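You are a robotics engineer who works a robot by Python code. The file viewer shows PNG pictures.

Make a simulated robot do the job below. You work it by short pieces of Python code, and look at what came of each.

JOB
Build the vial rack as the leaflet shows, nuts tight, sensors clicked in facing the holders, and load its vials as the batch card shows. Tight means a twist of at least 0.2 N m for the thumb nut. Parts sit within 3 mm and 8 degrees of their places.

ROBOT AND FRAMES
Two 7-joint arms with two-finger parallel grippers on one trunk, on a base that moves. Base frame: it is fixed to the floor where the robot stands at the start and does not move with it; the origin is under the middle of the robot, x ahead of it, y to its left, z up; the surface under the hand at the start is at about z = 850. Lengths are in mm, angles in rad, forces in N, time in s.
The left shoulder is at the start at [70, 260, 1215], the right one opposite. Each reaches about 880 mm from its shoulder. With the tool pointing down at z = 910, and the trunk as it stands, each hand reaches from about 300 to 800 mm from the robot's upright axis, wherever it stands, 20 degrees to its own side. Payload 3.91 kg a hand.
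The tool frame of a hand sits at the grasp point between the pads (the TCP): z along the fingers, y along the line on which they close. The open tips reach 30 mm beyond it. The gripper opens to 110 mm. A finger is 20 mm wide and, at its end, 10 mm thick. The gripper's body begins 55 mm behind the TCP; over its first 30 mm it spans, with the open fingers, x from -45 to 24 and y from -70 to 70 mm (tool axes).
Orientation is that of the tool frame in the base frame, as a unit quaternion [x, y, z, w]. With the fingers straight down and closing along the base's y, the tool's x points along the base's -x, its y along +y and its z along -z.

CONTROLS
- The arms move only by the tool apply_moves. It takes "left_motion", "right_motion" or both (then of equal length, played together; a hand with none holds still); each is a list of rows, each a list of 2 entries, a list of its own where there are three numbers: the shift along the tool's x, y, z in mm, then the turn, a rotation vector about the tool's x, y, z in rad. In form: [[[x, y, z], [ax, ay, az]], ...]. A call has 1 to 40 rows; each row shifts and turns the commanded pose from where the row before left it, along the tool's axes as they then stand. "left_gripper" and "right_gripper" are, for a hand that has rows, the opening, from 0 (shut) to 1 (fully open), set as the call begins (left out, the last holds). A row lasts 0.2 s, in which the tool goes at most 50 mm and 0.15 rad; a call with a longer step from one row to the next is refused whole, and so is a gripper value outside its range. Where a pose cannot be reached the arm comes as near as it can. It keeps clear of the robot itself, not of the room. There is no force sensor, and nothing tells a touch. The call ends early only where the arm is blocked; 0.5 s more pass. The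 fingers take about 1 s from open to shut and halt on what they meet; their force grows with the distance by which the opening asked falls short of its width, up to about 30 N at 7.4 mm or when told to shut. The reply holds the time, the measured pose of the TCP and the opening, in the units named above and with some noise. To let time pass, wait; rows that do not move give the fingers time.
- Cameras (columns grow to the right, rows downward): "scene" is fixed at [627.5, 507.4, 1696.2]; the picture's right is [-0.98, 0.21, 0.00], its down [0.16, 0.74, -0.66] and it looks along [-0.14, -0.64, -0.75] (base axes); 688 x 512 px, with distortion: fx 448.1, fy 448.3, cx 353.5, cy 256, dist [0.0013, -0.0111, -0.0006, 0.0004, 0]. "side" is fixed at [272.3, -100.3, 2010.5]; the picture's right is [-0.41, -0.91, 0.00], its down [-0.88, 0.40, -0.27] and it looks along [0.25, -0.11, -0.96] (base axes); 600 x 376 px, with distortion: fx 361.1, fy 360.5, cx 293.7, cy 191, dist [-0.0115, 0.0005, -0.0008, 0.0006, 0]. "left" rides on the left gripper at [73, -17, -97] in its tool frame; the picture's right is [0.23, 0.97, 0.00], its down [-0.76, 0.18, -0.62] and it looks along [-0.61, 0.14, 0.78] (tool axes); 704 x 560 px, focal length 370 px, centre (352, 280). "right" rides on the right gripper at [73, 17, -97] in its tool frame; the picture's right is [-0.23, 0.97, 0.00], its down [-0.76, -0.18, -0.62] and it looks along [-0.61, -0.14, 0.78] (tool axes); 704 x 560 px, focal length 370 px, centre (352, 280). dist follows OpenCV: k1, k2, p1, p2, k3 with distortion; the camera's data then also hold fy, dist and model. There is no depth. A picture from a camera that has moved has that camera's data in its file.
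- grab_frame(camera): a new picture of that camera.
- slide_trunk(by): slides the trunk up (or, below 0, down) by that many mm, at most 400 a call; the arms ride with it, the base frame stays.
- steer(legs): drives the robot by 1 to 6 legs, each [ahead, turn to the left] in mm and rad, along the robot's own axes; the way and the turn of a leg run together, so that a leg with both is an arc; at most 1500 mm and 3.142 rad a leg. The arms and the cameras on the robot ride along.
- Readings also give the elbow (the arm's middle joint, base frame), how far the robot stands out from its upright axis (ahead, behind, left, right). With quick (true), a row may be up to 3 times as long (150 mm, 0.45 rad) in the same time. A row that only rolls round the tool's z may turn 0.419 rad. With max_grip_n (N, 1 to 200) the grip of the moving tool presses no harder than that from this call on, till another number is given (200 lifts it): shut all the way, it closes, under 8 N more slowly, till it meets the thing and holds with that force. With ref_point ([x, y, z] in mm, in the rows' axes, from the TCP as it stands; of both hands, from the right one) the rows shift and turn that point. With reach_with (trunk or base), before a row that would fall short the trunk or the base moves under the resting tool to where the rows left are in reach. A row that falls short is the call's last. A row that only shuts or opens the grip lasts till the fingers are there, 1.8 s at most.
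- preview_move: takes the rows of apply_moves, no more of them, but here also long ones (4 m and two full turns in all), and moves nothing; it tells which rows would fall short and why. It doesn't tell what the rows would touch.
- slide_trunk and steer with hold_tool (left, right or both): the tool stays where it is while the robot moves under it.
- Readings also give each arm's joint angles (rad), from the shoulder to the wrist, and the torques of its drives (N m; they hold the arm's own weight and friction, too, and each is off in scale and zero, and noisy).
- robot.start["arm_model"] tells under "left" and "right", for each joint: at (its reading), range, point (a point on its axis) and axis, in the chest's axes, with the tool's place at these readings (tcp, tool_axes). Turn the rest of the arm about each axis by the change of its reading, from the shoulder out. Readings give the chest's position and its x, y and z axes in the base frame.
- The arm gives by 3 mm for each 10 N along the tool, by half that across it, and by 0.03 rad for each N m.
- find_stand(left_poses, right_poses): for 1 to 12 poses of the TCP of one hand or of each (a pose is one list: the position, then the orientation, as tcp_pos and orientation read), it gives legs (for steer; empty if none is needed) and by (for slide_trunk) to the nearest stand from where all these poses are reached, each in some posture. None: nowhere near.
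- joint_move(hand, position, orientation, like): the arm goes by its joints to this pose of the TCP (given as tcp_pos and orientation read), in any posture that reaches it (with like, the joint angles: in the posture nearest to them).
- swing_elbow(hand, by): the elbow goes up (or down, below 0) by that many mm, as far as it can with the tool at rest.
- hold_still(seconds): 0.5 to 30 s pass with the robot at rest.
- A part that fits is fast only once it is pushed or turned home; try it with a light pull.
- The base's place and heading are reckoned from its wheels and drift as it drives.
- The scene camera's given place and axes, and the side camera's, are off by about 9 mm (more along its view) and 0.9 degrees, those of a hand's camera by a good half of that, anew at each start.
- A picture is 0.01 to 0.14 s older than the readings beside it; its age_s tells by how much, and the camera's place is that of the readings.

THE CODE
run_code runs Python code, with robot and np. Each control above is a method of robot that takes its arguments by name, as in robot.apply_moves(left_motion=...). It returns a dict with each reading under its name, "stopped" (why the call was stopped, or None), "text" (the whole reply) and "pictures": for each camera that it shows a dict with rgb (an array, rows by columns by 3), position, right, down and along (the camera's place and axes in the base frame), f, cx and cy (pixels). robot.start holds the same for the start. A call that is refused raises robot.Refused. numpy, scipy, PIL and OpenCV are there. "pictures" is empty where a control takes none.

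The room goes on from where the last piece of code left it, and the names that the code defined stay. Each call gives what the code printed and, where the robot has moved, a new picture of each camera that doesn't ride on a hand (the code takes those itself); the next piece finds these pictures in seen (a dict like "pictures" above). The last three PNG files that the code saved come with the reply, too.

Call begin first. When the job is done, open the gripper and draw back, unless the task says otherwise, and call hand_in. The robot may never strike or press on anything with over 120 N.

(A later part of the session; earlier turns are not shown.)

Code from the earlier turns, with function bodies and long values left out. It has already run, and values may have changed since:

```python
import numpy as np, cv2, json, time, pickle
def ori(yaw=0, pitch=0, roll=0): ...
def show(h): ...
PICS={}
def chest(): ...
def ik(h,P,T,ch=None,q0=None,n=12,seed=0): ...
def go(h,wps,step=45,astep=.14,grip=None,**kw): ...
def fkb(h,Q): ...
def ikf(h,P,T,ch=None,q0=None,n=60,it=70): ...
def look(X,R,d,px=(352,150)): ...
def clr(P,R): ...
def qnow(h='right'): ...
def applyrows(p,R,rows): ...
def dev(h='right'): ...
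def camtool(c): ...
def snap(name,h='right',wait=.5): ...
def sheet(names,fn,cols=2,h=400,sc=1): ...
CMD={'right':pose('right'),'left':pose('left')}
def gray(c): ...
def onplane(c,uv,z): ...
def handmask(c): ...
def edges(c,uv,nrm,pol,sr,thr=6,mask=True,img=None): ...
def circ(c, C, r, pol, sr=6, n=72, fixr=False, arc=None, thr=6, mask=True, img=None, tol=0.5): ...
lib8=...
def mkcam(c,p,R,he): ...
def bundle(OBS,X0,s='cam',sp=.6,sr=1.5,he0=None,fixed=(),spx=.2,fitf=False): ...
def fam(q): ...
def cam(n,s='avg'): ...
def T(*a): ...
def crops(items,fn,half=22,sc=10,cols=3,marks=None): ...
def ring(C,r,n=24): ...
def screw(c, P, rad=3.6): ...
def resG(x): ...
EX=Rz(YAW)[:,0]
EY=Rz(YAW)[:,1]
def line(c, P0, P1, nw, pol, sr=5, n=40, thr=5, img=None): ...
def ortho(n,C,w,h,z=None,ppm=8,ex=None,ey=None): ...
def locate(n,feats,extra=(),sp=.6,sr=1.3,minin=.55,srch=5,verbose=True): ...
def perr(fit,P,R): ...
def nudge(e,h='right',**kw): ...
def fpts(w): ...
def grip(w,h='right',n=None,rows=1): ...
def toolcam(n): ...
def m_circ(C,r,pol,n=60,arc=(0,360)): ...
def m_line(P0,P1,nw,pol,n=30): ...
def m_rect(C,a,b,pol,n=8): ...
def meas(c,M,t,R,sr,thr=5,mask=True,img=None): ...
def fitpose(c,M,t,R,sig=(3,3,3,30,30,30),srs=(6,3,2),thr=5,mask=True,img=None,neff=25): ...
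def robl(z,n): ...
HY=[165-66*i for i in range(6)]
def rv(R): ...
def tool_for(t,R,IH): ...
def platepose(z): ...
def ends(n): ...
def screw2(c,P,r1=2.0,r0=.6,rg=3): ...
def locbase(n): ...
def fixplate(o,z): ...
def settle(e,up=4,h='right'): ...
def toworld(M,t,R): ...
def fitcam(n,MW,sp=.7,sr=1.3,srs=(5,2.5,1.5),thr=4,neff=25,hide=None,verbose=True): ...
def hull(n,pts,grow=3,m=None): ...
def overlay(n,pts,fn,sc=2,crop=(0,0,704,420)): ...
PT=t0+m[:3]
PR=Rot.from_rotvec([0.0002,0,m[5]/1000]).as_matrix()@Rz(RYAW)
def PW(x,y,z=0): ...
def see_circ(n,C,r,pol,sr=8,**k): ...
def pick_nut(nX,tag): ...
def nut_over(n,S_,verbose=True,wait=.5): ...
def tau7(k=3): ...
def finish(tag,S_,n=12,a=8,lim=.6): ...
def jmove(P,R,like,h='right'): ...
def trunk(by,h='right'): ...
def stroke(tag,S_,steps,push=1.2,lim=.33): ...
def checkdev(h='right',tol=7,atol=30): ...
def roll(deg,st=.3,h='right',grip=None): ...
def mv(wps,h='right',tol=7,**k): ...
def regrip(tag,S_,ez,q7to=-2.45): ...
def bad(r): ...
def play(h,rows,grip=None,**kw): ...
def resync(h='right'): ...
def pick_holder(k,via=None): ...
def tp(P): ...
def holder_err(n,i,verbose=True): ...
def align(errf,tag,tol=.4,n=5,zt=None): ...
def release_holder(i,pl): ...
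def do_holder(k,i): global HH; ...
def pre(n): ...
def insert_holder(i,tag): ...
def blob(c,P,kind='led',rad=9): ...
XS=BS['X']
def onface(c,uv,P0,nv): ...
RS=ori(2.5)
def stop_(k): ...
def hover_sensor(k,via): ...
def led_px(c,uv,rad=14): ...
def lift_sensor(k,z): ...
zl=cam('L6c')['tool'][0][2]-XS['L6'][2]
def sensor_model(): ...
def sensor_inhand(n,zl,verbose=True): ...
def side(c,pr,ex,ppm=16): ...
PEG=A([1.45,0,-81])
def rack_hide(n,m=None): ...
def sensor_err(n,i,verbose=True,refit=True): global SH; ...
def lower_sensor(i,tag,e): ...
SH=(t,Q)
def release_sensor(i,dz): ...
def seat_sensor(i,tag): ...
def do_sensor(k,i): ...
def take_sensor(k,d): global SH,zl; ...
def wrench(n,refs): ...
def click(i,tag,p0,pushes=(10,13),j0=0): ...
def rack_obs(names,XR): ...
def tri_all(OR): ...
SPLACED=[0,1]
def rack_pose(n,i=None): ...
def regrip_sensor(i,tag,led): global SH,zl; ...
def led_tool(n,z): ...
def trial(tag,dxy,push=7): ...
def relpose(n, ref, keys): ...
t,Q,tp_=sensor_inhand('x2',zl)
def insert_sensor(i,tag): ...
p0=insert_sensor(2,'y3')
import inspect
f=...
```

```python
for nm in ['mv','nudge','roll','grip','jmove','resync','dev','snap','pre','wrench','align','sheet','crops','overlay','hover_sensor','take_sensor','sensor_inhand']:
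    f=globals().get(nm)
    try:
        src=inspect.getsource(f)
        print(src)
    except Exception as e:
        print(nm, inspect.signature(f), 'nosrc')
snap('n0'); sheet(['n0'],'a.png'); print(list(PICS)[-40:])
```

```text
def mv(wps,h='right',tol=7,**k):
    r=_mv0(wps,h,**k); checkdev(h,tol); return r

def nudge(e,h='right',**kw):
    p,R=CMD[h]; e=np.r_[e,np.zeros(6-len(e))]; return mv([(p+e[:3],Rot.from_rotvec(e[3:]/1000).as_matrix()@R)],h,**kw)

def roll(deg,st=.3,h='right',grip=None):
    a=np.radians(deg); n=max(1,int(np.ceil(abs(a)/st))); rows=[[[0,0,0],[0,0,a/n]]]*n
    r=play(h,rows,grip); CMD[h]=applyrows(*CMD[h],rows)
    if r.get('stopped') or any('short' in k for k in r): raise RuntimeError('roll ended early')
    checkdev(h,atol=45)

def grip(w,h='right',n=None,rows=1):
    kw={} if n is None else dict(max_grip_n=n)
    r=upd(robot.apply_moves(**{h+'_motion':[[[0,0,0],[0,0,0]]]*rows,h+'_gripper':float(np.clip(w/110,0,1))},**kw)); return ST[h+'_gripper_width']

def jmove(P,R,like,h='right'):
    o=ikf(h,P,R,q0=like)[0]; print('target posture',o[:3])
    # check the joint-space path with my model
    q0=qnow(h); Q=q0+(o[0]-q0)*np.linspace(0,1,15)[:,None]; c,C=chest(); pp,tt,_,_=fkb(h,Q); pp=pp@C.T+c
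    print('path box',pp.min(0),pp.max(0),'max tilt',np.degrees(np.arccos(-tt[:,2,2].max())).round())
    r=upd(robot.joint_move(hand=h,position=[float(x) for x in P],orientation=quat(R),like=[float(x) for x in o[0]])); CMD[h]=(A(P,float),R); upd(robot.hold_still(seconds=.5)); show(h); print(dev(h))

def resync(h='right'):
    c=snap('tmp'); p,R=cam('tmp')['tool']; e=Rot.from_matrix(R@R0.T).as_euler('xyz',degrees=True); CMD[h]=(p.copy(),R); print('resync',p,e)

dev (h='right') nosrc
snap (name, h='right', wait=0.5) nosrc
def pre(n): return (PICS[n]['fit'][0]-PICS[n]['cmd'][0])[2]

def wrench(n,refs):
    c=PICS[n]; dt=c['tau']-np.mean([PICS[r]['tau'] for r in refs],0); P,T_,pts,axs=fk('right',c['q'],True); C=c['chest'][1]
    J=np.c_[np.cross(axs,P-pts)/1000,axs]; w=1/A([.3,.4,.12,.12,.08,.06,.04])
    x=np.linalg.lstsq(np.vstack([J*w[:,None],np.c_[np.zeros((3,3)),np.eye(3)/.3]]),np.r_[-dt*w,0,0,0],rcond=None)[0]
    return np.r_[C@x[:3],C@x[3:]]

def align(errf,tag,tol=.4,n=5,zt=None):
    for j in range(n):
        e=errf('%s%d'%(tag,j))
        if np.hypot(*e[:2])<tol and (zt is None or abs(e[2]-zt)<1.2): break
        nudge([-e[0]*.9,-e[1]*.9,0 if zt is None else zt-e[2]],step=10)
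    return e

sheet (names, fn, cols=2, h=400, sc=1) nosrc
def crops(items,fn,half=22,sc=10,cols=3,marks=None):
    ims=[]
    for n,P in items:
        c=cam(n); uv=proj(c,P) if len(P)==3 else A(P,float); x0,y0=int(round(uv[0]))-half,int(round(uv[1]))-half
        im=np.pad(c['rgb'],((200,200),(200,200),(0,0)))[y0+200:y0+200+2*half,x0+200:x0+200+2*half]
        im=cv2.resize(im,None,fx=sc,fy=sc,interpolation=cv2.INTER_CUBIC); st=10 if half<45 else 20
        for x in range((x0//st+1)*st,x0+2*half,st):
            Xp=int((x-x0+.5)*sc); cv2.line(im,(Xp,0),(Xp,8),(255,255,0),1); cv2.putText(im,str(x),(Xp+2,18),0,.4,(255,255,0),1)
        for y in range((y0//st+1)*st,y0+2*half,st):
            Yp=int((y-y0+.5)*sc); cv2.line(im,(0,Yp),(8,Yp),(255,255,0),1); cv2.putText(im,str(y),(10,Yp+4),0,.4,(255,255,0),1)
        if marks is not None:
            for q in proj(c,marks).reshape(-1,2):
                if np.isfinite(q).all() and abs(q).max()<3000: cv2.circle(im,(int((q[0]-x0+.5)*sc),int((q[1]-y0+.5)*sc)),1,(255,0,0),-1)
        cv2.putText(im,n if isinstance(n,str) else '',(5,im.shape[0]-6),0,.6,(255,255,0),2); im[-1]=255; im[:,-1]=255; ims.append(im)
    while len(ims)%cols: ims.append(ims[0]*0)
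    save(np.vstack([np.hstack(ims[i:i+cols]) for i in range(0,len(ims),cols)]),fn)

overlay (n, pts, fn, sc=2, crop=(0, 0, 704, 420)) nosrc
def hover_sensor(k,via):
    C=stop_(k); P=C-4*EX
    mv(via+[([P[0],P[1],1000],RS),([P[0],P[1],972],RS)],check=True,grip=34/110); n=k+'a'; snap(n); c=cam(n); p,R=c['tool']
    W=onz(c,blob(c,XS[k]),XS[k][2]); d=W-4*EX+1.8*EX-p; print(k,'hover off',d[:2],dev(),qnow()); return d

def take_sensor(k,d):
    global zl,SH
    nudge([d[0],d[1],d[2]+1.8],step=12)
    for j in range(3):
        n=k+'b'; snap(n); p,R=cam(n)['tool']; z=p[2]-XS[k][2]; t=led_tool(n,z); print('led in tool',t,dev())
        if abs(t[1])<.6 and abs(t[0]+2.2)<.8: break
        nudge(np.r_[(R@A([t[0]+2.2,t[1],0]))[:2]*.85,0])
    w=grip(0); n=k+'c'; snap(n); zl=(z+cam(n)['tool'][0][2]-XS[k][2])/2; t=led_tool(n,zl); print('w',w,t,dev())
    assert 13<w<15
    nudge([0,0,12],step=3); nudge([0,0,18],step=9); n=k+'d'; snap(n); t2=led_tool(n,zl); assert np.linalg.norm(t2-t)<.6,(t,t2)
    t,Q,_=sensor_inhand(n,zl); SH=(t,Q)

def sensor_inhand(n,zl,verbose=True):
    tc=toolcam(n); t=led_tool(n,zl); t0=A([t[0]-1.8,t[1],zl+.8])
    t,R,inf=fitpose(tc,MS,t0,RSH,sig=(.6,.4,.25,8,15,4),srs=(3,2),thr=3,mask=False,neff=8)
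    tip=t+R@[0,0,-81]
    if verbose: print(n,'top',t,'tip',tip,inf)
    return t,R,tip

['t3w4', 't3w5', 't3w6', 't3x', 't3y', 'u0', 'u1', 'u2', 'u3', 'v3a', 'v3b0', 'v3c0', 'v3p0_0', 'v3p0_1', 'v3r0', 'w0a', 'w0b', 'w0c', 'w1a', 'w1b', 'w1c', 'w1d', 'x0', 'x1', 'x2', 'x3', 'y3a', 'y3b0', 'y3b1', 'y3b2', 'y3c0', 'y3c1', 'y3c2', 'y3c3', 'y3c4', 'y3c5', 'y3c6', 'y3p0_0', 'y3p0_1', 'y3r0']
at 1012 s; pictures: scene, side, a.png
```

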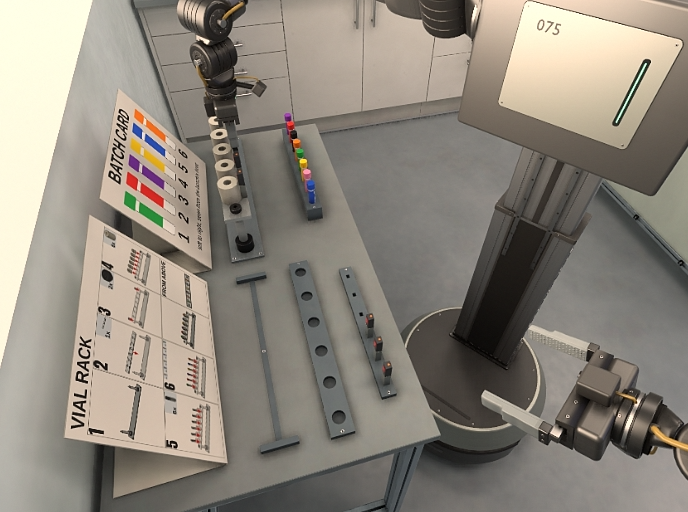

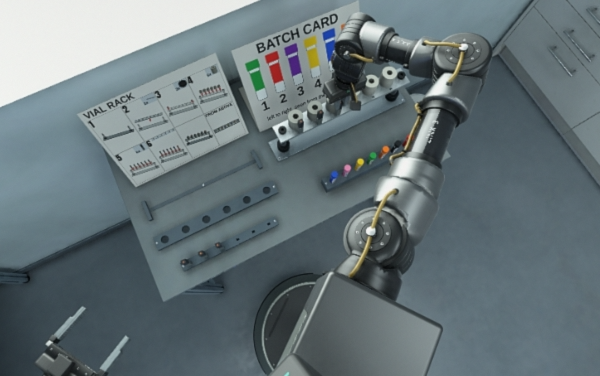

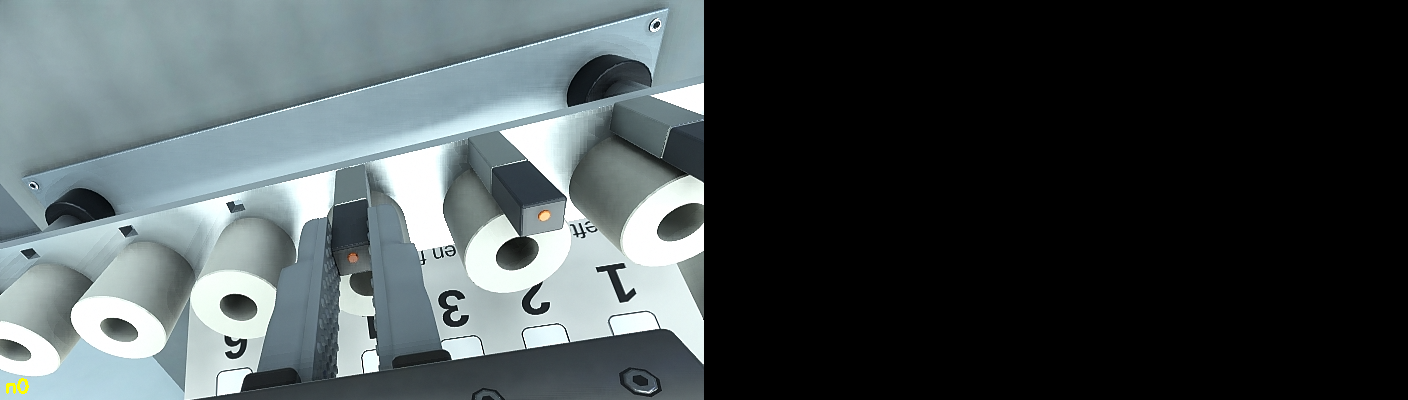

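```python
ks=list(PICS)
i0=[i for i,k in enumerate(ks) if k.startswith('t1') or k.startswith('s1')]
print(ks[i0[0]-5:i0[0]+3])
last=None
for k in ks[i0[0]:]:
    c=PICS[k]
    if 'fit' in c and 'cmd' in c:
        p=c['fit'][0]; loc=PR.T@(p-PT); cm=PR.T@(c['cmd'][0]-PT)
        print(k.ljust(8),'true',loc.round(1),'cmd',cm.round(1),'pre',round(pre(k),1),'tilt',rv(c['fit'][1]@RS.T).round(0),'tau2,4',c['tau'][[0,1,3]].round(1))
```

```text
67.1] pre 4.3 tilt [-1. -2. -3.] tau2,4 [ 7.2 -6.5  1.7]
t2f      true [-27.8  99.   71.4] cmd [-27.9 100.6  75.2] pre -3.7 tilt [ 0. -1. -3.] tau2,4 [10.9 -5.8  0.4]
t2z      true [-27.3 100.3  71.3] cmd [-27.9 100.6  72.9] pre -1.7 tilt [-0. -1. -3.] tau2,4 [ 8.6 -4.1  0.7]
t3a      true [-33.   33.8  89.7] cmd [-33.6  34.3  90.8] pre -1.0 tilt [-1. -0. -3.] tau2,4 [6.5 2.4 0.4]
t3b0     true [-28.6  34.   86.6] cmd [-29.2  34.   87.9] pre -1.3 tilt [-0.  0. -3.] tau2,4 [6.8 3.5 0.4]
t3b1     true [-27.8  32.8  85.4] cmd [-28.5  33.4  86.7] pre -1.3 tilt [-1.  1. -3.] tau2,4 [6.8 3.3 0.5]
t3b2     true [-27.7  32.7  85.3] cmd [-28.4  34.   86.7] pre -1.4 tilt [-1.  1. -3.] tau2,4 [6.6 3.  0.4]
t3b3     true [-27.1  33.5  85.9] cmd [-28.4  34.6  86.8] pre -0.9 tilt [-0.  0. -3.] tau2,4 [6.6 2.9 0.5]
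t3b4     true [-27.9  33.8  85.7] cmd [-29.   34.5  86.3] pre -0.6 tilt [-1.  0. -4.] tau2,4 [6.4 3.2 0.3]
t3c0     true [-28.5  33.8  83.6] cmd [-29.   34.5  84.8] pre -1.2 tilt [-0.  0. -3.] tau2,4 [7.  3.2 0.5]
t3c1     true [-27.6  33.4  81.6] cmd [-28.5  34.2  83.3] pre -1.6 tilt [-1.  0. -3.] tau2,4 [6.9 3.4 0.4]
t3c2     true [-27.2  33.2  80.2] cmd [-28.5  34.2  81.8] pre -1.6 tilt [-1.  2. -3.] tau2,4 [6.7 3.2 0.4]
t3c3     true [-27.4  33.3  78.1] cmd [-28.5  34.2  79.3] pre -1.1 tilt [-0.  1. -3.] tau2,4 [6.9 3.2 0.3]
t3c4     true [-27.6  33.2  76.4] cmd [-28.5  34.2  76.8] pre -0.4 tilt [ 0.  1. -3.] tau2,4 [6.2 3.2 0.3]
t3c5     true [-27.8  33.   74.5] cmd [-28.5  34.2  74.3] pre 0.2 tilt [ 0. -0. -3.] tau2,4 [6.7 2.8 0.1]
t3c6     true [-28.   33.1  74.4] cmd [-28.5  34.2  71.8] pre 2.6 tilt [-1. -3. -3.] tau2,4 [5.4 2.5 1. ]
t3d      true [-28.   33.2  74.4] cmd [-28.5  34.2  69.7] pre 4.7 tilt [-1. -3. -4.] tau2,4 [4.4 1.7 1. ]
t3f      true [-27.7  32.9  77.6] cmd [-28.5  34.2  77.8] pre -0.2 tilt [ 1. -1. -3.] tau2,4 [6.5 3.5 0.6]
t3p0_0   true [-27.7  32.9  77.5] cmd [-28.5  34.2  77.8] pre -0.3 tilt [ 1. -0. -3.] tau2,4 [6.4 3.7 0.3]
t3p0_1   true [-28.5  33.9  74.5] cmd [-28.5  34.2  68. ] pre 6.5 tilt [-6. -7. -6.] tau2,4 [2.9 1.4 1.4]
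t3q0     true [-28.4  33.8  74.2] cmd [-28.5  34.2  68. ] pre 6.2 tilt [-5. -8. -6.] tau2,4 [3.1 1.3 1.5]
t3r0     true [-27.8  33.1  76.4] cmd [-28.5  34.2  77.9] pre -1.5 tilt [-0. -0. -3.] tau2,4 [6.3 3.5 0.4]
t3p1_0   true [-27.8  33.1  76.3] cmd [-28.5  34.2  77.9] pre -1.5 tilt [-0. -0. -3.] tau2,4 [6.3 3.6 0.3]
t3p1_1   true [-28.6  34.   73.9] cmd [-28.5  34.2  65. ] pre 8.9 tilt [ -6. -13.  -7.] tau2,4 [1.5 0.2 1.9]
t3r1     true [-27.6  33.3  76.2] cmd [-28.5  34.2  77.8] pre -1.6 tilt [ 0. -0. -3.] tau2,4 [6.4 3.9 0.5]
t3u0     true [-28.2  33.7  74. ] cmd [-28.5  34.2  69.8] pre 4.2 tilt [-3. -6. -5.] tau2,4 [3.9 1.8 1.2]
t3u1     true [-28.2  33.7  74. ] cmd [-28.2  34.   67.6] pre 6.4 tilt [-4. -6. -5.] tau2,4 [3.3 1.2 1.2]
t3u2     true [-28.2  33.6  73.8] cmd [-27.8  33.7  65.4] pre 8.4 tilt [-3. -8. -5.] tau2,4 [2.1 1.6 1.1]
t3u3     true [-28.1  33.6  73.8] cmd [-27.3  33.5  63.2] pre 10.6 tilt [-2. -7. -5.] tau2,4 [1.6 1.  0.8]
t3u4     true [-28.2  33.7  73.7] cmd [-26.8  33.3  61. ] pre 12.7 tilt [-3. -9. -6.] tau2,4 [0.6 0.3 1. ]
t3v      true [-27.   32.7  76.7] cmd [-26.8  33.3  77.6] pre -0.9 tilt [ 3.  6. -3.] tau2,4 [ 7.4  4.3 -0.5]
t3w      true [-27.3  32.8  76.6] cmd [-27.8  33.9  77.6] pre -1.1 tilt [ 0.  2. -3.] tau2,4 [6.8 4.7 0. ]
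t3w0     true [-28.1  33.4  74. ] cmd [-27.8  33.9  68.6] pre 5.4 tilt [-5. -9. -6.] tau2,4 [3.  1.6 1.4]
t3w1     true [-27.7  33.2  73.9] cmd [-27.8  33.9  73.1] pre 0.8 tilt [-2. -4. -4.] tau2,4 [5.2 3.3 0.6]
t3w2     true [-27.6  33.2  74. ] cmd [-27.8  33.9  74.1] pre -0.2 tilt [-2. -3. -4.] tau2,4 [5.5 3.5 0.4]
t3w3     true [-27.5  33.2  73.9] cmd [-27.8  33.9  75.1] pre -1.3 tilt [-2. -3. -4.] tau2,4 [5.7 3.8 0.6]
t3w4     true [-27.6  33.3  74.5] cmd [-27.8  33.9  76.1] pre -1.6 tilt [ 0.  0. -3.] tau2,4 [6.9 4.3 0.2]
t3w5     true [-27.5  33.3  74.5] cmd [-27.8  33.9  77.1] pre -2.6 tilt [ 0.  1. -3.] tau2,4 [6.6 4.4 0.2]
t3w6     true [-27.4  32.9  75.4] cmd [-27.8  33.9  78.1] pre -2.7 tilt [ 0.  1. -3.] tau2,4 [6.9 4.  0.2]
t3x      true [-27.5  33.   74.4] cmd [-27.8  33.9  74.9] pre -0.6 tilt [-1. -0. -3.] tau2,4 [6.2 4.3 0.4]
t3y      true [-27.1  32.9  71.9] cmd [-27.8  33.9  74.9] pre -3.0 tilt [-1.  1. -4.] tau2,4 [6.8 5.  0.4]
u0       true [-23.8  31.4 121.8] cmd [-24.5  33.  125. ] pre -3.2 tilt [  3.   1. 823.] tau2,4 [6.8 5.6 0.3]
u1       true [-29.1  21.7 118.4] cmd [-30.   23.3 122. ] pre -3.7 tilt [  -4.   -2. 1568.] tau2,4 [5.9 6.1 0.1]
u2       true [-30.7  93.9 118.7] cmd [-31.6  93.4 122. ] pre -3.3 tilt [  -4.   -2. 1570.] tau2,4 [7.7 6.  0.3]
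u3       true [-32.4  72.4 119.2] cmd [-32.6  73.5 122. ] pre -2.8 tilt [-4.  0.  2.] tau2,4 [7.6 6.9 0.5]
v3a      true [-23.7  31.2 112.7] cmd [-24.5  32.8 115.9] pre -3.2 tilt [-4.  1.  3.] tau2,4 [6.9 8.4 0.3]
v3b0     true [-25.3  33.   84.4] cmd [-25.3  34.4  87.1] pre -2.7 tilt [-4.  0.  3.] tau2,4 [6.7 9.9 0.4]
v3p0_0   true [-25.1  33.   84.1] cmd [-25.3  34.4  87.1] pre -3.0 tilt [-3.  3. -6.] tau2,4 [ 7.   9.4 -0. ]
v3p0_1   true [-25.4  33.2  84.4] cmd [-25.3  34.4  79.8] pre 4.6 tilt [-3. -0. -6.] tau2,4 [3.3 5.7 1.3]
v3r0     true [-25.1  32.9  87.4] cmd [-25.3  34.4  89.9] pre -2.4 tilt [-3.  1. -6.] tau2,4 [6.4 9.4 0.4]
w0a      true [-25.9  33.6  86.9] cmd [-26.9  34.8  89.9] pre -3.0 tilt [-5. -3. -6.] tau2,4 [6.2 9.8 0.6]
w0b      true [-26.3  33.7  83.6] cmd [-26.9  34.8  80.3] pre 3.3 tilt [-8. -9. -8.] tau2,4 [3.  5.8 1.3]
w0c      true [-26.1  33.7  87. ] cmd [-26.9  34.8  89.8] pre -2.8 tilt [-4. -3. -5.] tau2,4 [ 6.4 10.   0.6]
w1a      true [-26.1  34.1  87.1] cmd [-26.2  35.7  89.8] pre -2.7 tilt [-8. -3. -6.] tau2,4 [6.6 8.2 1. ]
w1b      true [-26.7  34.3  84.5] cmd [-26.2  35.7  80. ] pre 4.5 tilt [-8. -9. -7.] tau2,4 [3.2 4.7 1.9]
w1c      true [-26.1  33.9  85.6] cmd [-26.2  35.7  89.5] pre -3.9 tilt [-5. -3.  1.] tau2,4 [7.4 8.8 1. ]
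w1d      true [-25.5  34.   87.2] cmd [-26.2  35.7  90.7] pre -3.5 tilt [-5.  0.  1.] tau2,4 [7.9 8.8 0.9]
x0       true [-25.5  34.   87.2] cmd [-26.2  35.7  90.7] pre -3.5 tilt [-5.  0.  1.] tau2,4 [7.7 8.9 0.8]
x1       true [-25.9  33.9 101. ] cmd [-26.3  35.2 104.7] pre -3.7 tilt [ 1. -1.  1.] tau2,4 [6.4 9.1 0.2]
x2       true [-33.8  35.  109.7] cmd [-34.2  35.6 112.7] pre -3.0 tilt [ 1. -2.  1.] tau2,4 [6.1 8.4 0.3]
x3       true [-36.   -1.7 109.7] cmd [-36.   -0.3 112.7] pre -3.0 tilt [ 1. -1.  1.] tau2,4 [ 5.1  8.6 -0.1]
y3a      true [-34.2  34.7 109.7] cmd [-34.2  35.6 112.7] pre -3.0 tilt [ 1. -2.  1.] tau2,4 [6.3 9.2 0.1]
y3b0     true [-27.   32.6  96.7] cmd [-27.2  34.  100.3] pre -3.6 tilt [ 0. -1.  1.] tau2,4 [6.8 9.5 0.2]
y3b1     true [-26.4  33.5  96.3] cmd [-26.2  34.5  99.4] pre -3.1 tilt [ 0. -1.  1.] tau2,4 [6.1 9.8 0. ]
y3b2     true [-25.9  32.9  95.6] cmd [-25.8  34.2  98.9] pre -3.3 tilt [ 0. -2.  1.] tau2,4 [6.5 8.9 0.2]
y3c0     true [-26.2  33.1  94. ] cmd [-25.8  34.2  97.4] pre -3.5 tilt [ 1. -1.  1.] tau2,4 [6.7 9.6 0.1]
y3c1     true [-25.9  33.   92.4] cmd [-25.8  34.2  95.9] pre -3.5 tilt [ 1. -1.  1.] tau2,4 [6.7 9.4 0.3]
y3c2     true [-25.6  32.9  91.1] cmd [-25.8  34.2  94.4] pre -3.3 tilt [ 1. -1.  1.] tau2,4 [6.7 9.8 0.4]
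y3c3     true [-25.9  33.   88.3] cmd [-25.8  34.2  91.9] pre -3.7 tilt [ 1. -1.  1.] tau2,4 [6.5 9.4 0.4]
y3c4     true [-25.6  33.   86.8] cmd [-25.8  34.2  89.4] pre -2.6 tilt [ 0. -1.  1.] tau2,4 [6.3 8.8 0.1]
y3c5     true [-25.5  33.   84.3] cmd [-25.8  34.2  86.9] pre -2.6 tilt [-0. -0.  1.] tau2,4 [6.5 9.4 0.6]
y3c6     true [-25.5  33.   84.3] cmd [-25.8  34.2  84.4] pre -0.1 tilt [-0. -1.  1.] tau2,4 [4.9 7.9 0.9]
y3p0_0   true [-25.5  33.   84.3] cmd [-25.8  34.2  84.4] pre -0.1 tilt [-0. -1.  1.] tau2,4 [5.1 7.9 0.9]
y3p0_1   true [-25.7  33.   84.2] cmd [-25.8  34.2  80.6] pre 3.6 tilt [-1. -4. -0.] tau2,4 [2.6 5.3 2. ]
y3r0     true [-25.8  33.1  87.2] cmd [-25.8  34.2  90.3] pre -3.1 tilt [ 1. -1.  1.] tau2,4 [ 6.3  9.2 -0. ]
at 1012 s; pictures: none, as the robot has not moved
```

```python
for k in ks:
    c=PICS[k]
    if (k.startswith('t1') or k.startswith('t2') or k.startswith('s1') or k.startswith('s2')) and 'fit' in c and 'cmd' in c:
        p=c['fit'][0]; loc=PR.T@(p-PT); cm=PR.T@(c['cmd'][0]-PT)
        print(k.ljust(8),'true',loc.round(1),'cmd',cm.round(1),'pre',round(pre(k),1),'tilt',rv(c['fit'][1]@RS.T).round(0),'tau',c['tau'][[0,1,3]].round(1))
```

```text
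s1       true [-197.1  413.     6.8] cmd [-197.9  414.5    6.7] pre 0.2 tilt [   5.    1. 2314.] tau [18.2  1.1  2.7]
s2       true [-212.4  404.1   12. ] cmd [-213.4  405.2   11.7] pre 0.4 tilt [   4.    2. 3141.] tau [18.2  0.7  2.6]
t1a      true [-34.6 163.5  89.1] cmd [-33.7 165.3  89.7] pre -0.7 tilt [ 3.  0. -2.] tau [11.2 -6.7  0.7]
t1b0     true [-28.1 165.7  87. ] cmd [-27.8 167.   87.7] pre -0.7 tilt [ 4.  1. -2.] tau [11.9 -6.5  0.7]
t1b1     true [-28.  164.7  85.1] cmd [-27.4 166.6  86.3] pre -1.2 tilt [ 3.  0. -2.] tau [11.4 -7.1  0.5]
t1b2     true [-27.5 165.7  85.8] cmd [-27.1 167.1  86.8] pre -1.0 tilt [ 3. -0. -2.] tau [11.5 -6.6  0.7]
t1b3     true [-27.6 164.8  85.6] cmd [-27.2 166.6  86.6] pre -1.0 tilt [ 3.  1. -3.] tau [11.2 -7.2  0.7]
t1c0     true [-27.2 164.7  83.5] cmd [-27.2 166.6  85.1] pre -1.5 tilt [ 3.  1. -2.] tau [11.7 -6.4  0.7]
t1c1     true [-27.  164.8  82.4] cmd [-27.2 166.6  83.6] pre -1.1 tilt [ 3.  1. -2.] tau [11.5 -6.4  0.6]
t1c2     true [-27.5 164.9  80.8] cmd [-27.2 166.6  82.1] pre -1.2 tilt [ 3.  1. -2.] tau [11.2 -7.   0.6]
t1c3     true [-27.1 165.   79. ] cmd [-27.2 166.6  80.6] pre -1.6 tilt [ 3.  2. -2.] tau [11.6 -6.1  0.5]
t1c4     true [-27.1 164.9  77.6] cmd [-27.2 166.6  79.1] pre -1.5 tilt [ 3.  2. -2.] tau [11.5 -6.7  0.5]
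t1c5     true [-27.  164.9  76.3] cmd [-27.2 166.6  77.6] pre -1.3 tilt [ 3.  4. -2.] tau [11.6 -6.3  0.4]
t1c6     true [-27.1 164.9  74.5] cmd [-27.2 166.6  76.1] pre -1.6 tilt [ 3.  2. -2.] tau [11.9 -6.5  0.5]
t1c7     true [-27.6 165.   74.1] cmd [-27.2 166.6  74.6] pre -0.4 tilt [ 2.  0. -2.] tau [10.9 -6.5  0.2]
t1c8     true [-27.7 165.   74.1] cmd [-27.2 166.6  73.1] pre 1.1 tilt [ 2. -1. -2.] tau [10.3 -5.7  0.9]
t1d0     true [-27.7 165.1  74. ] cmd [-27.2 166.6  71.7] pre 2.4 tilt [ 0. -2. -2.] tau [ 9.1 -5.6  0.9]
t1d1     true [-27.7 165.1  74.1] cmd [-27.2 166.6  70.3] pre 3.8 tilt [ 0. -2. -2.] tau [ 8.3 -5.5  1.1]
t1d2     true [-27.8 165.1  74. ] cmd [-27.2 166.6  68.9] pre 5.2 tilt [ 0. -3. -2.] tau [ 7.7 -5.9  1.3]
t1e      true [-27.6 165.   74.1] cmd [-27.2 166.6  75.3] pre -1.2 tilt [ 2.  0. -2.] tau [10.5 -6.2  0.7]
t1f0     true [-27.7 165.   74.1] cmd [-27.2 166.6  76.4] pre -2.4 tilt [ 2. -0. -2.] tau [12.3 -6.6  0.2]
t1f1     true [-27.6 165.   74.1] cmd [-27.2 166.6  77.5] pre -3.4 tilt [ 2. -0. -2.] tau [13.2 -6.5  0.2]
t2a      true [-33.3  99.2  88.9] cmd [-33.6 100.3  90.7] pre -1.9 tilt [ 2. -2. -3.] tau [ 8.4 -6.1  0.6]
t2b0     true [-28.4  99.8  84. ] cmd [-29.  100.6  85.6] pre -1.5 tilt [ 2. -2. -3.] tau [ 8.9 -4.9  0.8]
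t2b1     true [-28.4  98.8  82.3] cmd [-28.4 100.2  83.7] pre -1.4 tilt [ 2. -3. -3.] tau [ 8.7 -5.   0.8]
t2b2     true [-28.   99.7  81.9] cmd [-27.9 100.6  83.6] pre -1.6 tilt [ 1. -3. -3.] tau [ 8.7 -5.   0.9]
t2c0     true [-27.6  99.6  80.4] cmd [-27.9 100.6  82.1] pre -1.6 tilt [ 2. -2. -3.] tau [ 8.8 -5.3  0.7]
t2c1     true [-27.3  99.5  79.1] cmd [-27.9 100.6  80.6] pre -1.5 tilt [ 1. -2. -3.] tau [ 9.  -5.1  0.8]
t2c2     true [-27.4  99.3  77.8] cmd [-27.9 100.6  79.1] pre -1.3 tilt [ 1. -0. -3.] tau [ 8.9 -5.5  0.7]
t2c3     true [-27.4  99.4  75.5] cmd [-27.9 100.6  77.6] pre -2.1 tilt [ 1. -1. -3.] tau [ 9.1 -4.9  0.7]
t2c4     true [-27.4  99.4  73.8] cmd [-27.9 100.6  75.1] pre -1.2 tilt [-1.  0. -3.] tau [ 8.8 -4.6  0.5]
t2c5     true [-27.9  99.1  71.3] cmd [-27.9 100.6  72.6] pre -1.2 tilt [-1. -2. -3.] tau [ 9.4 -5.5  1.1]
t2c6     true [-28.   99.1  71.3] cmd [-27.9 100.6  70.1] pre 1.3 tilt [-1. -2. -3.] tau [ 8.2 -5.3  1.5]
t2d      true [-28.   99.1  71.3] cmd [-27.9 100.6  67.1] pre 4.3 tilt [-1. -2. -3.] tau [ 7.2 -6.5  1.7]
t2f      true [-27.8  99.   71.4] cmd [-27.9 100.6  75.2] pre -3.7 tilt [ 0. -1. -3.] tau [10.9 -5.8  0.4]
t2z      true [-27.3 100.3  71.3] cmd [-27.9 100.6  72.9] pre -1.7 tilt [-0. -1. -3.] tau [ 8.6 -4.1  0.7]
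at 1012 s; pictures: none, as the robot has not moved
```

```python
nudge([0,0,13],step=3); e=sensor_err('t4s',2,refit=False); assert e[2]>3
nudge(-7*EX,step=4); nudge(-66*EY,step=12,check=True)
p0=insert_sensor(3,'t4'); print('p0',p0)
try:
    pull=click(3,'t4',p0,pushes=(6,))
except RuntimeError as ex: print(ex)
sheet(['t4a','t4r0'],'a.png')
```

```text
Traceback (most recent call last):
  File "code111", line 1, in <module>
    nudge([0,0,13],step=3); e=sensor_err('t4s',2,refit=False); assert e[2]>3
                              ~~~~~~~~~~^^^^^^^^^^^^^^^^^^^^^
  File "code90", line 10, in sensor_err
    snap(n); c=cam(n); p,R=c['tool']
               ~~~^^^
  File "code24", line 5, in cam
    gray(c); handmask(c); return mkcam(c,*src(c,s),HE)
                                          ~~~^^^^^
TypeError: 'str' object is not callable
at 1014 s; pictures: scene, side
```

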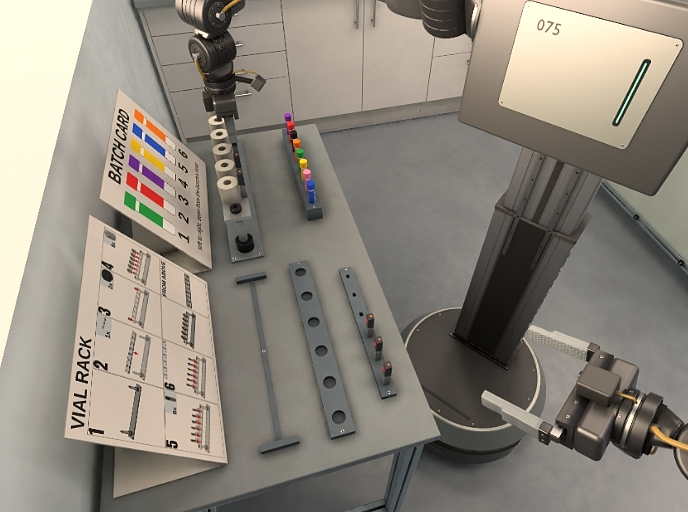

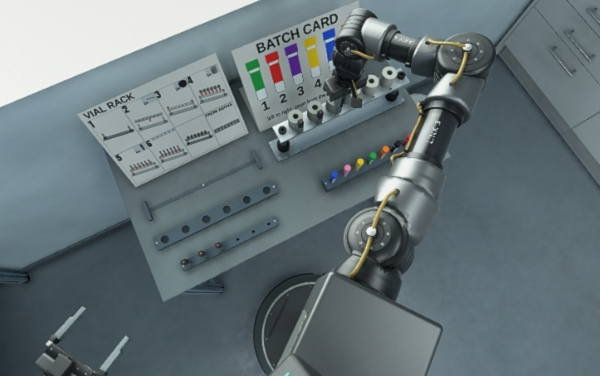

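```python
import linecache, gc, types
found=[]
for key,v in list(linecache.cache.items()):
    if key.startswith('code') and len(v)>=3:
        txt=''.join(v[2])
        if 'def src' in txt and key!='code112': found.append(key); print('#####',key); print(txt[:5000])
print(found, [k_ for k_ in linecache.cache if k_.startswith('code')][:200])
```

```text
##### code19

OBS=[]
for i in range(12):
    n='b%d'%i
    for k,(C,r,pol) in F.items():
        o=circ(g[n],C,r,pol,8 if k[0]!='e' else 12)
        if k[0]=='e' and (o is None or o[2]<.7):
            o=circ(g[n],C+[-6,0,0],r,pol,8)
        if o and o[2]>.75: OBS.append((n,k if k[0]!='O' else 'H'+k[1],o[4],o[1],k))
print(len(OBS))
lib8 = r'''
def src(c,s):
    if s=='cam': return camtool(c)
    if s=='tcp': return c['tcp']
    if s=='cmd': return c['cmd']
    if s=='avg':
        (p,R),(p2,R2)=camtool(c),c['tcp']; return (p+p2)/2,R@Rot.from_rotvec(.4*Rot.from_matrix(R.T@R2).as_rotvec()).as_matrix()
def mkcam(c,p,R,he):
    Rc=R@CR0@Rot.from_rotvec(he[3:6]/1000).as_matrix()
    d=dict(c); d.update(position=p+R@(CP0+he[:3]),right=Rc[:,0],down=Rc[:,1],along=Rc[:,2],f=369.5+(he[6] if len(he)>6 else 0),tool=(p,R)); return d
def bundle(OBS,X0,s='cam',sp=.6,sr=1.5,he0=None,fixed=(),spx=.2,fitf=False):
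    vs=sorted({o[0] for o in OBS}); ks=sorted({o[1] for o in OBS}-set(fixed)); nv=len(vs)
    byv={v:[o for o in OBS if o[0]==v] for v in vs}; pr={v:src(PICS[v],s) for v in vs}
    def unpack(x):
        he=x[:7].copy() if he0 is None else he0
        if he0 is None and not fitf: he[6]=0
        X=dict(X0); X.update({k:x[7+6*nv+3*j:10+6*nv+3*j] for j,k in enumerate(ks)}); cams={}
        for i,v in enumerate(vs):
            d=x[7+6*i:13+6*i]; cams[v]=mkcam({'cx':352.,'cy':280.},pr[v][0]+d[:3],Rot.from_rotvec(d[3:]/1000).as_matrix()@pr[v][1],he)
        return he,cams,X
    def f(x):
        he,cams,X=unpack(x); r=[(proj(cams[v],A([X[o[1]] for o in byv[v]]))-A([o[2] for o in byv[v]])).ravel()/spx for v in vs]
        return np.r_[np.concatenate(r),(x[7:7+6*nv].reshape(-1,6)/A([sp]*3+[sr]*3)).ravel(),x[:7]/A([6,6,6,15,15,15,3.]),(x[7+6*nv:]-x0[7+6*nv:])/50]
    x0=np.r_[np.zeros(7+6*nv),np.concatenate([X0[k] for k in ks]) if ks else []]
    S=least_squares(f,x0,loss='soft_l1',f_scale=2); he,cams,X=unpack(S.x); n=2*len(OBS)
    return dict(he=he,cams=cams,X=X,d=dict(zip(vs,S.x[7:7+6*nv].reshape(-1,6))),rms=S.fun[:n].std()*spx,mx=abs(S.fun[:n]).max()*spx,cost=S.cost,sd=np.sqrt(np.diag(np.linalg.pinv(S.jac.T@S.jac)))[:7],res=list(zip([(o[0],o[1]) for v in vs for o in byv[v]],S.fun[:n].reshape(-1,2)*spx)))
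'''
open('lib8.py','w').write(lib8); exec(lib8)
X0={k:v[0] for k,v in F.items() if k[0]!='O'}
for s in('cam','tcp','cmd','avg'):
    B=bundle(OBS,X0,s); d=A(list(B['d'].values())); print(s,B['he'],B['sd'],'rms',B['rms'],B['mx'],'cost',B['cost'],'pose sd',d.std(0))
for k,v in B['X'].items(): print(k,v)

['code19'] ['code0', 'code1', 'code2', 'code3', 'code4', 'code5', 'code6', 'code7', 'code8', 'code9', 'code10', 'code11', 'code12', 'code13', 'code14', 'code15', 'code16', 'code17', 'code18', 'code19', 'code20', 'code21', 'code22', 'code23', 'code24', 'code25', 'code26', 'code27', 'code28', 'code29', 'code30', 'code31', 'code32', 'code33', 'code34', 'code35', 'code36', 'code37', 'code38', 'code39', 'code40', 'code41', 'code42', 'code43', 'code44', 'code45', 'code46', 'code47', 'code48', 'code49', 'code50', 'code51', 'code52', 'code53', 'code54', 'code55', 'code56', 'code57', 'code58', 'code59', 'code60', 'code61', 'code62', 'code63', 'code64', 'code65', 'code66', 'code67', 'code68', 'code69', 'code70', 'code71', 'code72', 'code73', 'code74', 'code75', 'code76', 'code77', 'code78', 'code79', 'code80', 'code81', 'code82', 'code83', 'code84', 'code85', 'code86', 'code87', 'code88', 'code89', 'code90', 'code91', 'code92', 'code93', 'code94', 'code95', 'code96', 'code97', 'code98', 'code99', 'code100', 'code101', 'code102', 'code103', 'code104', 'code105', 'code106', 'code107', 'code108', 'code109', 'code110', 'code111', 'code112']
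at 1014 s; pictures: none, as the robot has not moved
```

```python
exec(lib8[:lib8.index('def mkcam')])
e=sensor_err('t4s',2,refit=False); assert e[2]>3
nudge(-7*EX,step=4); nudge(-66*EY,step=12,check=True)
p0=insert_sensor(3,'t4'); print('p0',p0)
try:
    pull=click(3,'t4',p0,pushes=(6,))
except RuntimeError as ex: print(ex)
sheet(['t4a','t4r0'],'a.png')
```

```text
t4s e [-0.06 -0.3   6.01] tip [-2.77 -0.15] led [ 0.44 -0.14] tilt [ 2. -2. -1.] true-cmd [-0.15 -1.5  -3.51] tau [6.47 9.32 7.14 0.16]
t4a e [-7.09 -0.8   6.07] tip [-2.77 -0.15] led [ 0.37 -0.12] tilt [ 0. -1. -1.] true-cmd [ 0.   -1.54 -3.46] tau [ 4.97 10.06  6.87 -0.39]
t4b0 e [-1.03  0.63  3.91] tip [-2.77 -0.15] led [ 0.39 -0.12] tilt [ 0. -2. -1.] true-cmd [-0.03 -0.93 -3.05] tau [ 5.14 10.92  6.8  -0.46]
t4b1 e [-0.77  0.46  1.49] tip [-2.77 -0.15] led [ 0.39 -0.12] tilt [ 1. -1. -1.] true-cmd [-0.64 -0.59 -3.57] tau [ 5.03 10.9   6.72 -0.31]
t4b2 e [ 0.5  -0.69  1.88] tip [-2.77 -0.15] led [ 0.36 -0.14] tilt [ 1. -1. -1.] true-cmd [-0.08 -1.34 -3.69] tau [ 4.5  11.12  6.78 -0.26]
t4b3 e [-0.14  0.25  1.58] tip [-2.77 -0.15] led [ 0.37 -0.14] tilt [ 1. -1. -1.] true-cmd [-0.25 -0.99 -4.1 ] tau [ 5.04 10.75  6.82 -0.42]
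t4c0 e [0.04 0.23 0.24] tip [-2.77 -0.15] led [ 0.39 -0.14] tilt [ 1. -1. -1.] true-cmd [-0.09 -1.   -3.95] tau [ 4.94 11.1   6.81 -0.3 ]
t4c1 e [-0.63  0.39 -1.04] tip [-2.77 -0.15] led [ 0.37 -0.13] tilt [ 1. -1. -1.] true-cmd [-0.71 -0.84 -3.73] tau [ 4.97 11.06  6.67 -0.35]
t4c2 e [ 0.2   0.13 -2.6 ] tip [-2.77 -0.15] led [ 0.4  -0.15] tilt [-0. -1. -1.] true-cmd [ 0.08 -1.   -3.79] tau [ 4.97 10.65  6.75 -0.2 ]
t4c3 e [ 0.12  0.13 -4.4 ] tip [-2.77 -0.15] led [ 0.39 -0.14] tilt [-1. -2. -1.] true-cmd [-0.09 -0.96 -3.09] tau [ 5.04 10.81  6.66 -0.33]
t4c4 e [ 0.1   0.1  -7.01] tip [-2.77 -0.15] led [ 0.38 -0.14] tilt [-0. -4. -1.] true-cmd [-0.31 -1.07 -3.2 ] tau [ 4.71 10.42  6.36 -0.21]
t4c5 e [ 0.41 -0.2  -9.56] tip [-2.77 -0.15] led [ 0.39 -0.13] tilt [-0. -0. -1.] true-cmd [ 0.35 -1.35 -3.25] tau [ 5.16 10.72  6.27 -0.13]
t4c6 e [ 0.43 -0.21 -9.56] tip [-2.77 -0.15] led [ 0.41 -0.13] tilt [-0. -2. -1.] true-cmd [ 0.26 -1.34 -0.74] tau [3.68 9.21 4.68 0.55]
p0 -3.603108479161108
t4p0_0 e [ 0.43 -0.2  -9.56] tip [-2.77 -0.15] led [ 0.37 -0.17] tilt [-1. -2. -1.] true-cmd [ 0.25 -1.32 -0.75] tau [3.67 9.28 4.77 0.61]
t4p0_1 e [ 0.46 -0.21 -9.55] tip [-2.77 -0.15] led [ 0.37 -0.11] tilt [-1. -2. -2.] true-cmd [ 0.22 -1.29  2.41] tau [2.45 7.45 3.11 1.12]
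t4r0 e [ 0.1   0.11 -5.98] tip [-2.77 -0.15] led [ 0.35 -0.14] tilt [ 0. -5. -1.] true-cmd [-0.39 -1.08 -2.84] tau [ 5.   11.14  6.35 -0.32]
SEAT 4 push 6.0 mm 13.0 N depth -9.55 after pull -5.98 pull -0.76 mm -0.5 N led moved 0.05
not latched
at 1035 s; pictures: scene, side, a.png
```

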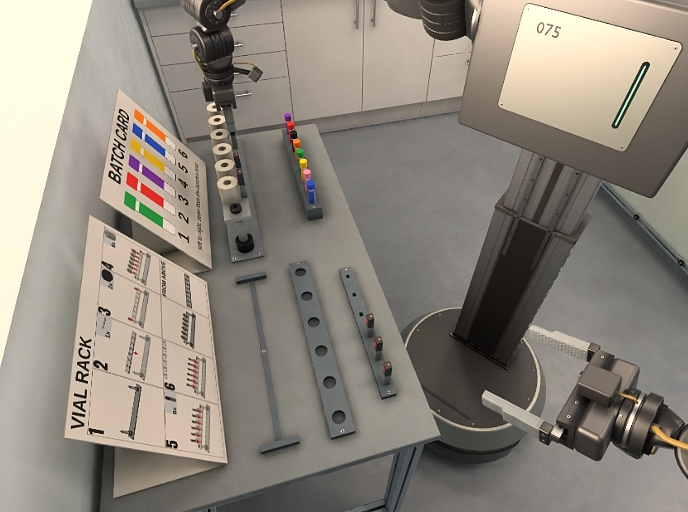

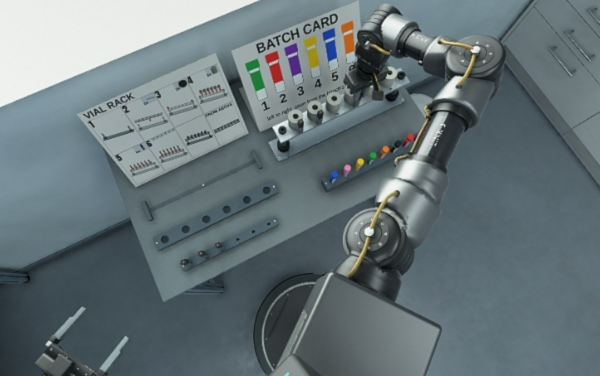

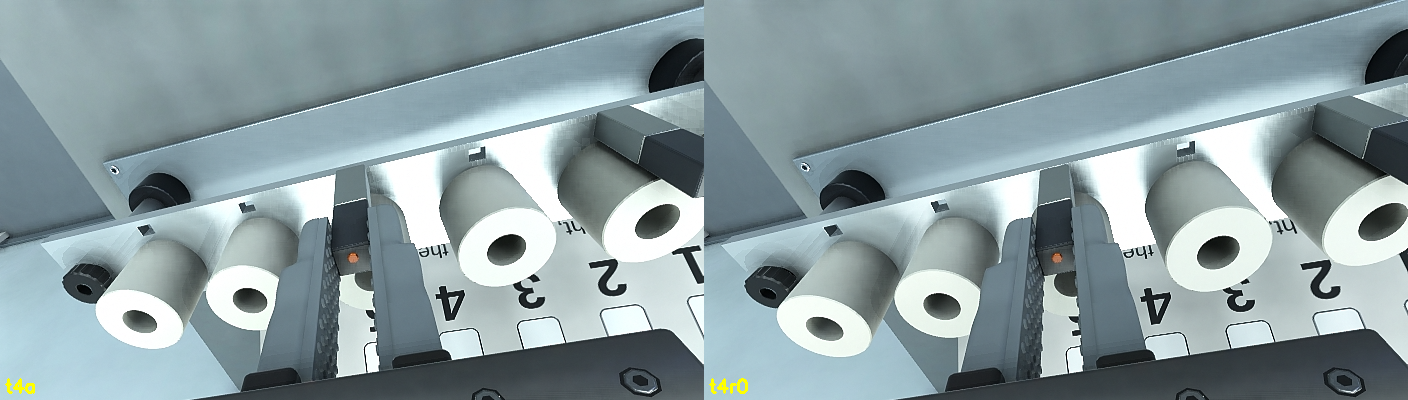

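```python
nudge([0,0,11],step=3)
p0=insert_sensor(3,'q4'); print('p0',p0)
refs=[k for k in PICS if k.startswith('q4b')]+['q4c0','q4c1']
ff=lambda n:sensor_err(n,3,verbose=False,refit=False)
def rep(n):
    e=ff(n); print(n,'e',e.round(2),'preload',round(pre(n)-p0,2),'F',wrench(n,refs)[:3].round(1),'tcp z',PICS[n]['tcp'][0][2].round(2)); return e
e=rep('q4d0'); nudge([0,0,-(7-(pre('q4d0')-p0))],step=.8,tol=16); e1=rep('q4d1')
nudge([0,0,pre('q4d1')-p0-1.0],step=1.2); e=rep('q4e0')
for j in range(1,5):
    nudge([0,0,.9]); e=rep('q4e%d'%j)
    if e[2]-e1[2]>.6 or p0-pre('q4e%d'%j)>1.2: break
```

```text
q4a e [-0.33 -0.26  4.44] tip [-2.77 -0.15] led [ 0.37 -0.14] tilt [ 1. -0. -1.] true-cmd [-0.34 -1.54 -3.41] tau [ 4.6  10.54  6.66 -0.42]
q4b0 e [ 0.07 -0.24  3.85] tip [-2.77 -0.15] led [ 0.35 -0.13] tilt [ 1. -1. -1.] true-cmd [-0.28 -1.77 -3.07] tau [ 4.82 11.23  6.84 -0.42]
q4b1 e [-0.36  0.67  2.22] tip [-2.77 -0.15] led [ 0.36 -0.15] tilt [ 1. -2. -1.] true-cmd [-0.73 -1.08 -2.85] tau [ 5.01 10.68  6.77 -0.35]
q4b2 e [0.16 0.15 2.07] tip [-2.77 -0.15] led [ 0.36 -0.17] tilt [ 2. -1. -0.] true-cmd [-0.47 -1.06 -2.78] tau [ 5.19 11.08  6.76 -0.39]
q4c0 e [0.38 0.12 0.62] tip [-2.77 -0.15] led [ 0.35 -0.15] tilt [ 1. -2. -1.] true-cmd [-0.33 -0.99 -2.74] tau [ 5.02 11.22  6.78 -0.26]
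q4c1 e [ 0.08  0.22 -1.19] tip [-2.77 -0.15] led [ 0.37 -0.13] tilt [ 1. -2. -1.] true-cmd [-0.67 -0.93 -3.05] tau [ 4.69 11.46  6.78 -0.26]
q4c2 e [ 0.23  0.08 -2.56] tip [-2.77 -0.15] led [ 0.4  -0.12] tilt [ 1. -2. -1.] true-cmd [-0.46 -1.06 -2.91] tau [ 5.27 11.41  6.7  -0.4 ]
q4c3 e [ 0.69 -0.08 -5.33] tip [-2.77 -0.15] led [ 0.35 -0.17] tilt [ 1. -0. -1.] true-cmd [ 0.1  -1.17 -3.18] tau [ 5.33 11.15  6.78 -0.34]
q4c4 e [ 0.09  0.1  -7.81] tip [-2.77 -0.15] led [ 0.37 -0.18] tilt [ 2. -1. -1.] true-cmd [-0.55 -1.09 -3.16] tau [ 5.2  11.33  6.5  -0.44]
q4c5 e [ 0.67 -0.26 -9.56] tip [-2.77 -0.15] led [ 0.37 -0.14] tilt [ 1. -1. -1.] true-cmd [ 0.03 -1.39 -2.41] tau [ 5.22 11.14  6.63 -0.28]
q4c6 e [ 0.43 -0.23 -9.49] tip [-2.77 -0.15] led [ 0.37 -0.15] tilt [ 0. -1. -1.] true-cmd [-0.24 -1.28  0.15] tau [ 4.17  9.92  5.39 -0.19]
p0 -2.9007992614635136
q4d0 e [ 0.44 -0.23 -9.49] preload 3.05 F [-0.1  0.1  6.1] tcp z 1062.8
q4d1 e [ 0.45 -0.24 -9.42] preload 7.07 F [ 1.4 -1.4 16.5] tcp z 1062.8
q4e0 e [ 0.46 -0.23 -9.45] preload 0.97 F [0.2 0.1 3.5] tcp z 1062.8
q4e1 e [ 0.45 -0.23 -9.45] preload 0.07 F [-1.5  1.   0.5] tcp z 1062.8
q4e2 e [ 0.46 -0.23 -9.44] preload -0.82 F [ 1.3  0.3 -1.1] tcp z 1062.8
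q4e3 e [ 0.49 -0.24 -9.53] preload -1.81 F [-1.4  1.1 -4.4] tcp z 1062.8
at 1057 s; pictures: scene, side
```

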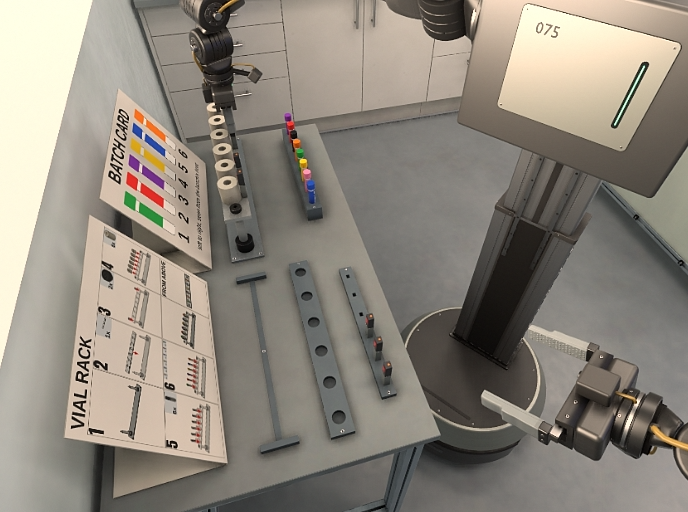

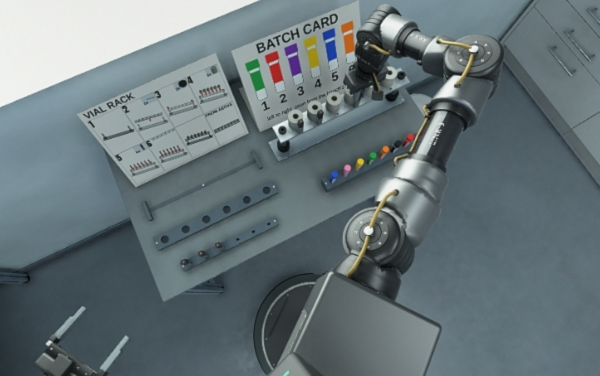

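```python
release_sensor(3,-2.2)
def seat2(i,tag):
    p0=insert_sensor(i,tag); refs=[k for k in PICS if k.startswith(tag+'b')]+[tag+'c0',tag+'c1']
    p0=np.mean([pre(k) for k in refs if k in PICS])
    def rep(n):
        e=sensor_err(n,i,verbose=False,refit=False); print(n,'e',e.round(2),'preload',round(pre(n)-p0,2),'F',wrench(n,refs)[:3].round(1)); return e
    e=rep(tag+'d0'); nudge([0,0,-(7-(pre(tag+'d0')-p0))],step=.8,tol=16); e1=rep(tag+'d1')
    nudge([0,0,pre(tag+'d1')-p0-1.0],step=1.2); n=tag+'e0'; e=rep(n)
    for j in range(1,6):
        nudge([0,0,.8]); n=tag+'e%d'%j; e=rep(n)
        if e[2]-e1[2]>.6: raise RuntimeError('not latched')
        if p0-pre(n)>1.05: break
    return p0-pre(n)
def fetch_sensor(k,i):
    p,R=CMD['right']
    d=hover_sensor(k,[([p[0]-50,p[1],1090],RS),([640,-300,1075],ori(60)),([590,-170,1050],ori(180)),([530,(XS[k][1]-170)/2,1020],ori(290))])
    take_sensor(k,d)
    Pt=PW(-23,HY[i],0)-4.7*EX; p,R=CMD['right']
    mv([([p[0],p[1],1040],RS),([540,(p[1]-170)/2,1060],ori(290)),([590,-170,1070],ori(180)),([630,-300,1080],ori(60)),([Pt[0]-60,Pt[1],1080],RS),([Pt[0]-25,Pt[1],1078],RS)],check=True); show('right')
    mv([([Pt[0]-6,Pt[1]+1,1072],RS)],step=8)
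show('right'); print(CMD['right'][0],SPLACED)
snap('n1'); sheet(['t4z','n1'],'a.png')
```

```text
right t 1060.6 [ 705.5 -529.4 1100.3] yaw/pitch/roll [ 2.64  0.11 -0.  ] w 27.7 q [ 1.07  1.79 -1.35  1.58 -1.3   0.1   2.02]
[ 705.72 -527.66 1103.04] [0, 1, 3]
at 1061 s; pictures: scene, side, a.png
```

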